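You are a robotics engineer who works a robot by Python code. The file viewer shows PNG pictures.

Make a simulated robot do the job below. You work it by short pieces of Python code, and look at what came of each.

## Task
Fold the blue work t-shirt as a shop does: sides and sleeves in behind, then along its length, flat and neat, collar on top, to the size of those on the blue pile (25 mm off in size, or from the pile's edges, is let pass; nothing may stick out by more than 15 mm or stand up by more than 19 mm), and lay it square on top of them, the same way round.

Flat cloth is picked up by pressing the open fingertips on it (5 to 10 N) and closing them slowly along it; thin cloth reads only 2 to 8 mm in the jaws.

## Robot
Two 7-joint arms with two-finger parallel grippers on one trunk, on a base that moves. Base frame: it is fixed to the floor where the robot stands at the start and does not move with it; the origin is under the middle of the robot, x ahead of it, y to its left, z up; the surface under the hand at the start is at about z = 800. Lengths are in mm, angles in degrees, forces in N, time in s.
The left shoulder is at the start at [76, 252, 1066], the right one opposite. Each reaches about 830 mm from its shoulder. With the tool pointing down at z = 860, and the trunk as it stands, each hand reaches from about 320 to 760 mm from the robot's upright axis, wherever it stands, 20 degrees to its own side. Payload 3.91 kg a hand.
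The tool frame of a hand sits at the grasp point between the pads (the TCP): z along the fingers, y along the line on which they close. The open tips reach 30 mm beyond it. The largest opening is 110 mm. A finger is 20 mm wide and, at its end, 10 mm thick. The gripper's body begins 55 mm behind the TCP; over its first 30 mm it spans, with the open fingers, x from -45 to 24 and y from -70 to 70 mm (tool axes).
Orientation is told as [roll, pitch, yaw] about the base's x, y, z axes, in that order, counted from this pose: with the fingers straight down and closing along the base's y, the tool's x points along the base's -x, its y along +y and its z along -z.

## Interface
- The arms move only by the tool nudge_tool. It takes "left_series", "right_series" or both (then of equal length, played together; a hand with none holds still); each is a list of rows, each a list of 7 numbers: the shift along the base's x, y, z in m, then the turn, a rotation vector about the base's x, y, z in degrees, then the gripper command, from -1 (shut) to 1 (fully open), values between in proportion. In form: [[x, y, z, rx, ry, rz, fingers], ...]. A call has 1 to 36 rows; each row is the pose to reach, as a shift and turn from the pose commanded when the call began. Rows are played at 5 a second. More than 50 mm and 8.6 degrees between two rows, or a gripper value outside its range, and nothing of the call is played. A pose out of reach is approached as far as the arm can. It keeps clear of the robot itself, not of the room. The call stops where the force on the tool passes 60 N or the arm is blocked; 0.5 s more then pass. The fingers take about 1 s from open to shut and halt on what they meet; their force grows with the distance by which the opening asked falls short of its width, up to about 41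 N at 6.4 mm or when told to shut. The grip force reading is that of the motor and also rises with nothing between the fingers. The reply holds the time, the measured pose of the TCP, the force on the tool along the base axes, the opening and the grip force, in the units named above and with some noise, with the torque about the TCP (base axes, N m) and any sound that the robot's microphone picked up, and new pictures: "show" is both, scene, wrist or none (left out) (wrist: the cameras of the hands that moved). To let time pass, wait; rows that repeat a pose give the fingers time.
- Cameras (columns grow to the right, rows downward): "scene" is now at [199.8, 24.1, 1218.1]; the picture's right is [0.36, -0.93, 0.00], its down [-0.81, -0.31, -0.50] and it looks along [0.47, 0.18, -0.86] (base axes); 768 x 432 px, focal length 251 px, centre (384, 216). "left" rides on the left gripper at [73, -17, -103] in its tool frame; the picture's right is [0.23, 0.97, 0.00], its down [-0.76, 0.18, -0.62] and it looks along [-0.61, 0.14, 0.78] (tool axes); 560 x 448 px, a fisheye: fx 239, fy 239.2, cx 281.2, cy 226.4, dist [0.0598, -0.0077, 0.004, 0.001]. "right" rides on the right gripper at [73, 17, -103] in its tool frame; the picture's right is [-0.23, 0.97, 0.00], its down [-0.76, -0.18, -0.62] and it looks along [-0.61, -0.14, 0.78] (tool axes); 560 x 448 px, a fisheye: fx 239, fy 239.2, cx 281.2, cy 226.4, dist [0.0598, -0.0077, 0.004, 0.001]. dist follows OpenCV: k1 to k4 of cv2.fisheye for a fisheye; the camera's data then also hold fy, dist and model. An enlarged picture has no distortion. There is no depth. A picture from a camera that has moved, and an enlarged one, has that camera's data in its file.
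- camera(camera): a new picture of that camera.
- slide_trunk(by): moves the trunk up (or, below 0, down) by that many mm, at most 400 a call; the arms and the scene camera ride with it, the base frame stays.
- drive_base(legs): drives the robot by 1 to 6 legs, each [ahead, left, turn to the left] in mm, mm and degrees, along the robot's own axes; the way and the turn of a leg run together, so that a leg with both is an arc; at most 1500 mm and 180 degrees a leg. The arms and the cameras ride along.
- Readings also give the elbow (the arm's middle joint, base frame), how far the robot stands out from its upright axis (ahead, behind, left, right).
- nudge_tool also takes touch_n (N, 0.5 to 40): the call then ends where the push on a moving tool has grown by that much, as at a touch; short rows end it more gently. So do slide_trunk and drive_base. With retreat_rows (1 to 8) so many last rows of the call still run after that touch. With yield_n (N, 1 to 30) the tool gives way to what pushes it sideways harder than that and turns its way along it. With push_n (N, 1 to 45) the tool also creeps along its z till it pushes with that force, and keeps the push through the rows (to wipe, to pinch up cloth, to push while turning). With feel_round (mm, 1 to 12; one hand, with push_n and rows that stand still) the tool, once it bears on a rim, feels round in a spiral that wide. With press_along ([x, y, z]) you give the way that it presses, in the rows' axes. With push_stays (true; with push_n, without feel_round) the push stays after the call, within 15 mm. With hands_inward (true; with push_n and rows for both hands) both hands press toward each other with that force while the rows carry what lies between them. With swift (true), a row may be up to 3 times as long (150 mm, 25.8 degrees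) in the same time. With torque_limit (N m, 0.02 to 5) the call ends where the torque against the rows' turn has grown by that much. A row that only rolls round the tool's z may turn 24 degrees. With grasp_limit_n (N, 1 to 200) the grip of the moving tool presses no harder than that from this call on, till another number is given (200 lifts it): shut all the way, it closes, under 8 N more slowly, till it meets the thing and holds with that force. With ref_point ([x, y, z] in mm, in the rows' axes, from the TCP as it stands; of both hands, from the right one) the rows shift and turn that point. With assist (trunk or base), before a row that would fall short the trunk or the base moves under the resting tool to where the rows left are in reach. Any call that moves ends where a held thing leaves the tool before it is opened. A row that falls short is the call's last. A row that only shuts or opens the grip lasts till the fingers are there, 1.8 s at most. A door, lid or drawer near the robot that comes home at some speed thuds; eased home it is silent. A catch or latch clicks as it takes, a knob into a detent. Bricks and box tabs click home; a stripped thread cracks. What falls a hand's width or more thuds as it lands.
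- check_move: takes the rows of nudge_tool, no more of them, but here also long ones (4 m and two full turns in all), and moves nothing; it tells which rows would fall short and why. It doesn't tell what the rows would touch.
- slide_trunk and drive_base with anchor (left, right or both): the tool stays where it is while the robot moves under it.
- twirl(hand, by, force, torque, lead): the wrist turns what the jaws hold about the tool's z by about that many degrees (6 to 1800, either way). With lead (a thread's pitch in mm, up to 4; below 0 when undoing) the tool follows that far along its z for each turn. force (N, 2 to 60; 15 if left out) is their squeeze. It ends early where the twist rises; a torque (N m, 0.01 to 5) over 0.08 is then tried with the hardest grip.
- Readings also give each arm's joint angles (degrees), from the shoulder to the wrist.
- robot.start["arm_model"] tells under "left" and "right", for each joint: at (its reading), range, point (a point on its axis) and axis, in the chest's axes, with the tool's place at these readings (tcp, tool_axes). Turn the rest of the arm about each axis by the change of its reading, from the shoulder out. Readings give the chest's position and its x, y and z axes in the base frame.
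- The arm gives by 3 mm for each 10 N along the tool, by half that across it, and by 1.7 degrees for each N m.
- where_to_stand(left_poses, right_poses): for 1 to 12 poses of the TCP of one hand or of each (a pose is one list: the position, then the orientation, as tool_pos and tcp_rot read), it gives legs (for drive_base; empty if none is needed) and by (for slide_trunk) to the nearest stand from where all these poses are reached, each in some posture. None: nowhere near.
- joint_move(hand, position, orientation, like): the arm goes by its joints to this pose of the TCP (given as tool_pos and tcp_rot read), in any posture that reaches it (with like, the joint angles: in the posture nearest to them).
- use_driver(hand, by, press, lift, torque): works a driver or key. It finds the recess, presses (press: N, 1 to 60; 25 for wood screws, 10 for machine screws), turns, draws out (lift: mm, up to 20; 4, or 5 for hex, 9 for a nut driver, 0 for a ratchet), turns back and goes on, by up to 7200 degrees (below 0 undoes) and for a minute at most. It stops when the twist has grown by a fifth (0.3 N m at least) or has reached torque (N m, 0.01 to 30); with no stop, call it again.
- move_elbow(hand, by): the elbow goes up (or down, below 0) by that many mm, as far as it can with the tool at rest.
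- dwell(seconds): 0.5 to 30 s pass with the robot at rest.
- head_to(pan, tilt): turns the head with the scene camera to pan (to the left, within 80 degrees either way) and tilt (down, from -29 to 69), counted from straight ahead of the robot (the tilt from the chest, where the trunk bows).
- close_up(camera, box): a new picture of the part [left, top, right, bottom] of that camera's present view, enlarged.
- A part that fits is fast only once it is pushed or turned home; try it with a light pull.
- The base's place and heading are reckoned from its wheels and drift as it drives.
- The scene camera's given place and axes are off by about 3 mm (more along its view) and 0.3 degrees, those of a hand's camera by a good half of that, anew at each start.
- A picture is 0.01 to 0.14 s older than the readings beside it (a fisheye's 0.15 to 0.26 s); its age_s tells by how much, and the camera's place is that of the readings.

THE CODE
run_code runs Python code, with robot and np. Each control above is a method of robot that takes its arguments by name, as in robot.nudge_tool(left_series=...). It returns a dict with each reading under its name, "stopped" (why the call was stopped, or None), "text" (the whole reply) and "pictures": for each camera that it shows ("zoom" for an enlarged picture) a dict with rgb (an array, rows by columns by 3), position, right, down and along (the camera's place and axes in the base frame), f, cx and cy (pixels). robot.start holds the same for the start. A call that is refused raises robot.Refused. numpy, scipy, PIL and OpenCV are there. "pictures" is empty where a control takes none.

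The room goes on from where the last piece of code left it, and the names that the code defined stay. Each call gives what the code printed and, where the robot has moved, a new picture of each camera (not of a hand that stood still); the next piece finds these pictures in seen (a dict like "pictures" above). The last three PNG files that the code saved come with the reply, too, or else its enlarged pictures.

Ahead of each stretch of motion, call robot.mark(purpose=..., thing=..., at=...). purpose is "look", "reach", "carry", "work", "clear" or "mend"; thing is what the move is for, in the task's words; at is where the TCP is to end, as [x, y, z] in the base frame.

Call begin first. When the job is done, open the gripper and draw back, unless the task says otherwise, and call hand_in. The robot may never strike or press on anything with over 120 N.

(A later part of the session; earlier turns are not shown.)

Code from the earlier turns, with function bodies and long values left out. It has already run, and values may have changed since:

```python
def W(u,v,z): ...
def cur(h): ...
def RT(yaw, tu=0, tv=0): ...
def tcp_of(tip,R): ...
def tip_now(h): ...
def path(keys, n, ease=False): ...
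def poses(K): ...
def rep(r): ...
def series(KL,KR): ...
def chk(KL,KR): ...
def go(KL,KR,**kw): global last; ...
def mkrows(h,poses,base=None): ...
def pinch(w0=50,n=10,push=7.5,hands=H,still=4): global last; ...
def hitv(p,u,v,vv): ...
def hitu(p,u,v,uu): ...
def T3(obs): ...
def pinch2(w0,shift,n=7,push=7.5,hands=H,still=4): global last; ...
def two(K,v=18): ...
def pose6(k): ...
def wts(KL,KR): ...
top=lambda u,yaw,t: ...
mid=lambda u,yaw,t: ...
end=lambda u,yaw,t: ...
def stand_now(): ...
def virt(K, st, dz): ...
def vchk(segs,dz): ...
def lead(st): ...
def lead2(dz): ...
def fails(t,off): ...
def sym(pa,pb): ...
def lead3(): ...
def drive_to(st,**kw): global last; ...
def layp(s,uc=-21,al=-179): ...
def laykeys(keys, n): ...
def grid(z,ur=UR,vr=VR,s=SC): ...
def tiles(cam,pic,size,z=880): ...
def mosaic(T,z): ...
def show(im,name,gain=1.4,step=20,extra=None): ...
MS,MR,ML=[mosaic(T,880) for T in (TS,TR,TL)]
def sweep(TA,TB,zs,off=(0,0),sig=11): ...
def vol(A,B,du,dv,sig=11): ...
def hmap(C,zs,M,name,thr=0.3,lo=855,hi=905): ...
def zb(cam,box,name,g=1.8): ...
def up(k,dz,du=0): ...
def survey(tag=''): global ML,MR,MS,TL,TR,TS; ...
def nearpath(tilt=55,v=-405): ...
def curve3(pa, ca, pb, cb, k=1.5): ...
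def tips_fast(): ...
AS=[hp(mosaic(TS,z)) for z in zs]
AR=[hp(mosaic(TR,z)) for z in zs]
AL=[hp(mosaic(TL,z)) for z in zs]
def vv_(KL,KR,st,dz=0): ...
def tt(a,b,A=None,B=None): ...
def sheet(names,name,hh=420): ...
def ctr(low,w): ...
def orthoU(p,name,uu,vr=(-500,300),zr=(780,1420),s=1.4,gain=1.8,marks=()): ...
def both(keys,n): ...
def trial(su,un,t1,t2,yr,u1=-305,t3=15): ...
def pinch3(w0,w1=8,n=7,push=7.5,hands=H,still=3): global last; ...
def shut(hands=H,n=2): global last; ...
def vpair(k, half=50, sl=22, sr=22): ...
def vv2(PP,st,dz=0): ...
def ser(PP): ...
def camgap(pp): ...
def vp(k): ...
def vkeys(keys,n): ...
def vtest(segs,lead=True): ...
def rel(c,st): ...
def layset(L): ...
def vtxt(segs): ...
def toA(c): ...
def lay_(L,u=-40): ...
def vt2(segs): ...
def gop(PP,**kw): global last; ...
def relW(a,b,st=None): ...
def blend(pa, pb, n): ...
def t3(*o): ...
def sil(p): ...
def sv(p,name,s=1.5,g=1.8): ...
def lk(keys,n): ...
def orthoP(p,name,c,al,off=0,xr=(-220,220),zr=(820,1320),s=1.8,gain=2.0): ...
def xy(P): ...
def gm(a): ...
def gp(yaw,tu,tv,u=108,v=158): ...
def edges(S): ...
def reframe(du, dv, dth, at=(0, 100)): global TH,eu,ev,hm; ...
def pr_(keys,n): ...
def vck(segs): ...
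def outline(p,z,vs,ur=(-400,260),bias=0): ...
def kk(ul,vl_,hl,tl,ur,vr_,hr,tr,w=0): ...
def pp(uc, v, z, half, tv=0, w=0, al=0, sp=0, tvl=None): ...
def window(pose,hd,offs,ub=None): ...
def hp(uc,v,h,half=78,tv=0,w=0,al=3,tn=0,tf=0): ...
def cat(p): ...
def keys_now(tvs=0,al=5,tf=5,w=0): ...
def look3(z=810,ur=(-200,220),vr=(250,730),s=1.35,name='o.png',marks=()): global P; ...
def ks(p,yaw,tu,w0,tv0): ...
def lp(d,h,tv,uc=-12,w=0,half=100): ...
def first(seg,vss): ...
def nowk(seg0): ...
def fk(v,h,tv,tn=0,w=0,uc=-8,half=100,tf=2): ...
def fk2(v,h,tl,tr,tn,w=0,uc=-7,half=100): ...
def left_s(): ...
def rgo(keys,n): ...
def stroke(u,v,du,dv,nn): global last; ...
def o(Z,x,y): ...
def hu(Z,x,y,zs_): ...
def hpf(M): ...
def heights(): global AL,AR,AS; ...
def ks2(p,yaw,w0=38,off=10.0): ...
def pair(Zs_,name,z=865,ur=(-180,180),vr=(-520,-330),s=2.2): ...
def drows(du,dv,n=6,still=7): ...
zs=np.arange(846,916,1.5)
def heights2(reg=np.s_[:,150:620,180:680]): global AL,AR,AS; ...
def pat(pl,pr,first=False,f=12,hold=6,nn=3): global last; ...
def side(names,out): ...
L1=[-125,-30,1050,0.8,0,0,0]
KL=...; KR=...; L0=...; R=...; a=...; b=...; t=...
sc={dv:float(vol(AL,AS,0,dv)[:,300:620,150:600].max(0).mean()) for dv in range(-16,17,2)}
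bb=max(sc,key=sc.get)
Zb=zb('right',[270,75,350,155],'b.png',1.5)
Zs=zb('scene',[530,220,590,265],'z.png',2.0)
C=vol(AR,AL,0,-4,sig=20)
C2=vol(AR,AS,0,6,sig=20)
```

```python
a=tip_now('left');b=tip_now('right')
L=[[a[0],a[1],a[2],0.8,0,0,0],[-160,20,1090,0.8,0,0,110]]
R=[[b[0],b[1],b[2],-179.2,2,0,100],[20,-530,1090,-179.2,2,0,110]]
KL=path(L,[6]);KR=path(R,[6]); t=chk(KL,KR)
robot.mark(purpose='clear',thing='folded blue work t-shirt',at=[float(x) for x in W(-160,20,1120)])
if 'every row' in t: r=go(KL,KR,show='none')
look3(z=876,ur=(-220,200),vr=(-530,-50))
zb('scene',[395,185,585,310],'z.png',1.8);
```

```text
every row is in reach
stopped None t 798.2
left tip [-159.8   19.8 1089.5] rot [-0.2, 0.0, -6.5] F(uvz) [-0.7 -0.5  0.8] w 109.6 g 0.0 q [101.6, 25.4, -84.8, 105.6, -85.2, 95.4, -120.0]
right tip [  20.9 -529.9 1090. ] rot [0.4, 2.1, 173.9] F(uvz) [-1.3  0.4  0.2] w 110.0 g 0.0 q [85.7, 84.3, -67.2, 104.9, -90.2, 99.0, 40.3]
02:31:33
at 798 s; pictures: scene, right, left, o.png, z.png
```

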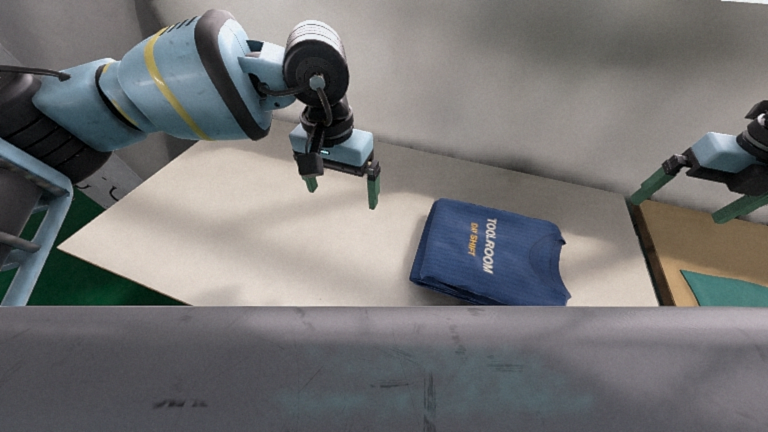

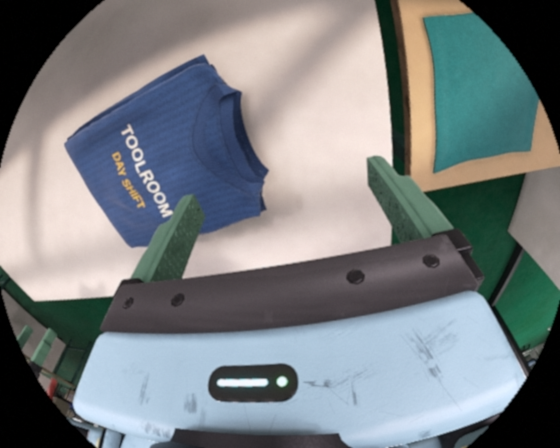

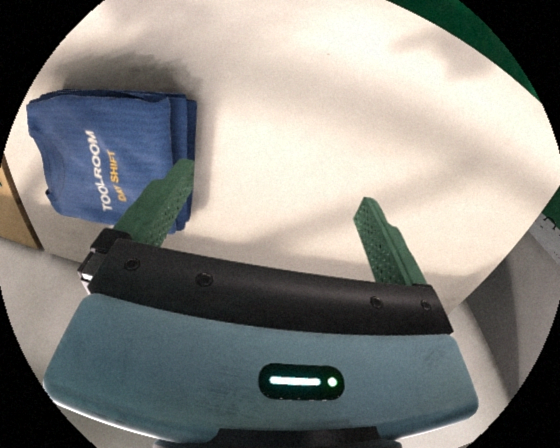

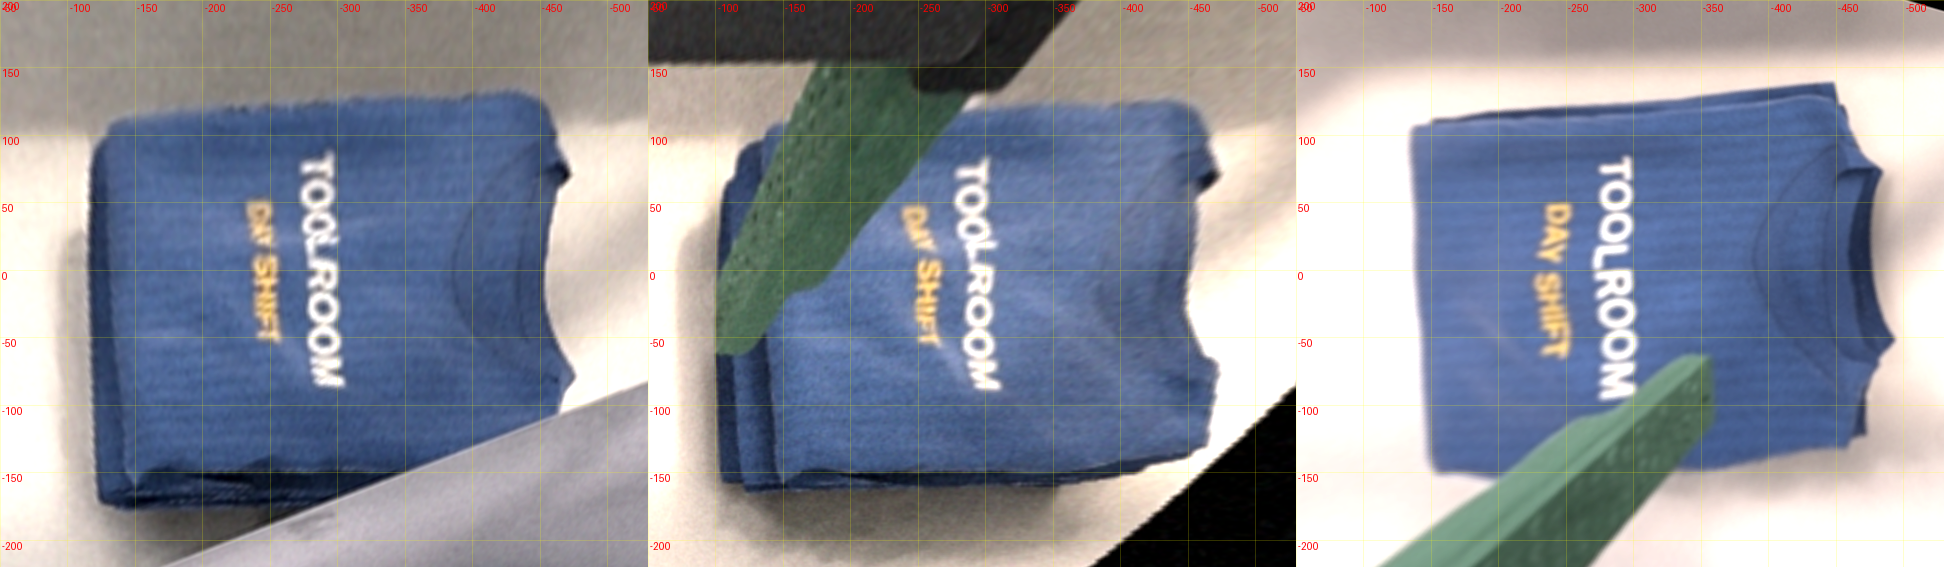

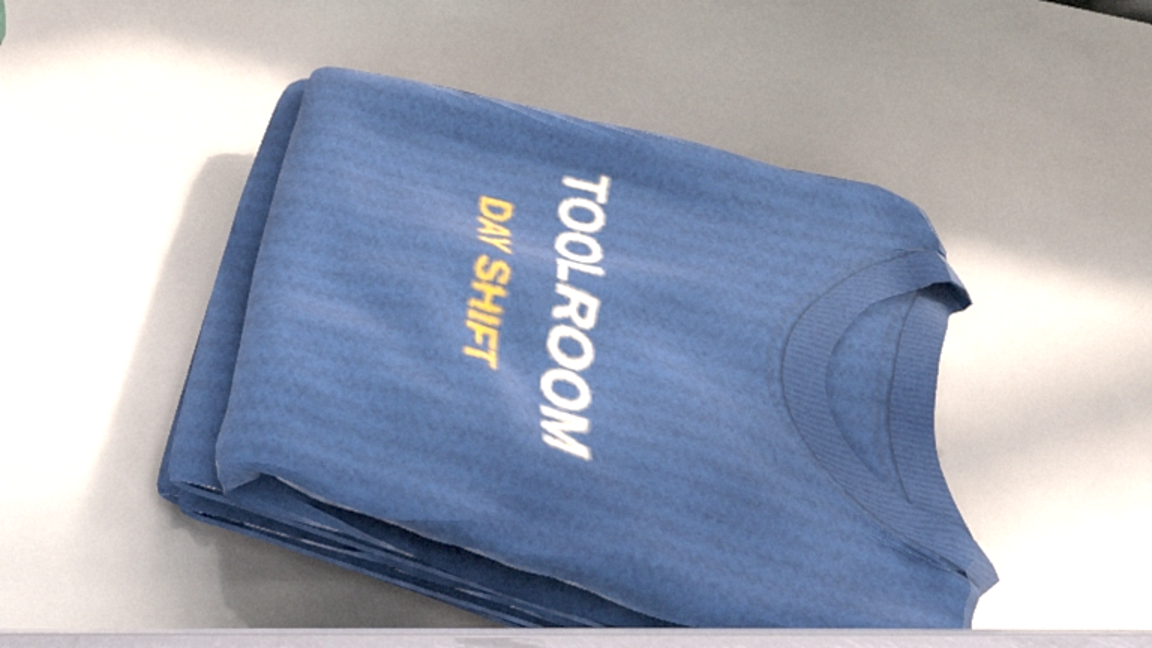

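Request:
hand_in()

```text
Handed in.
```

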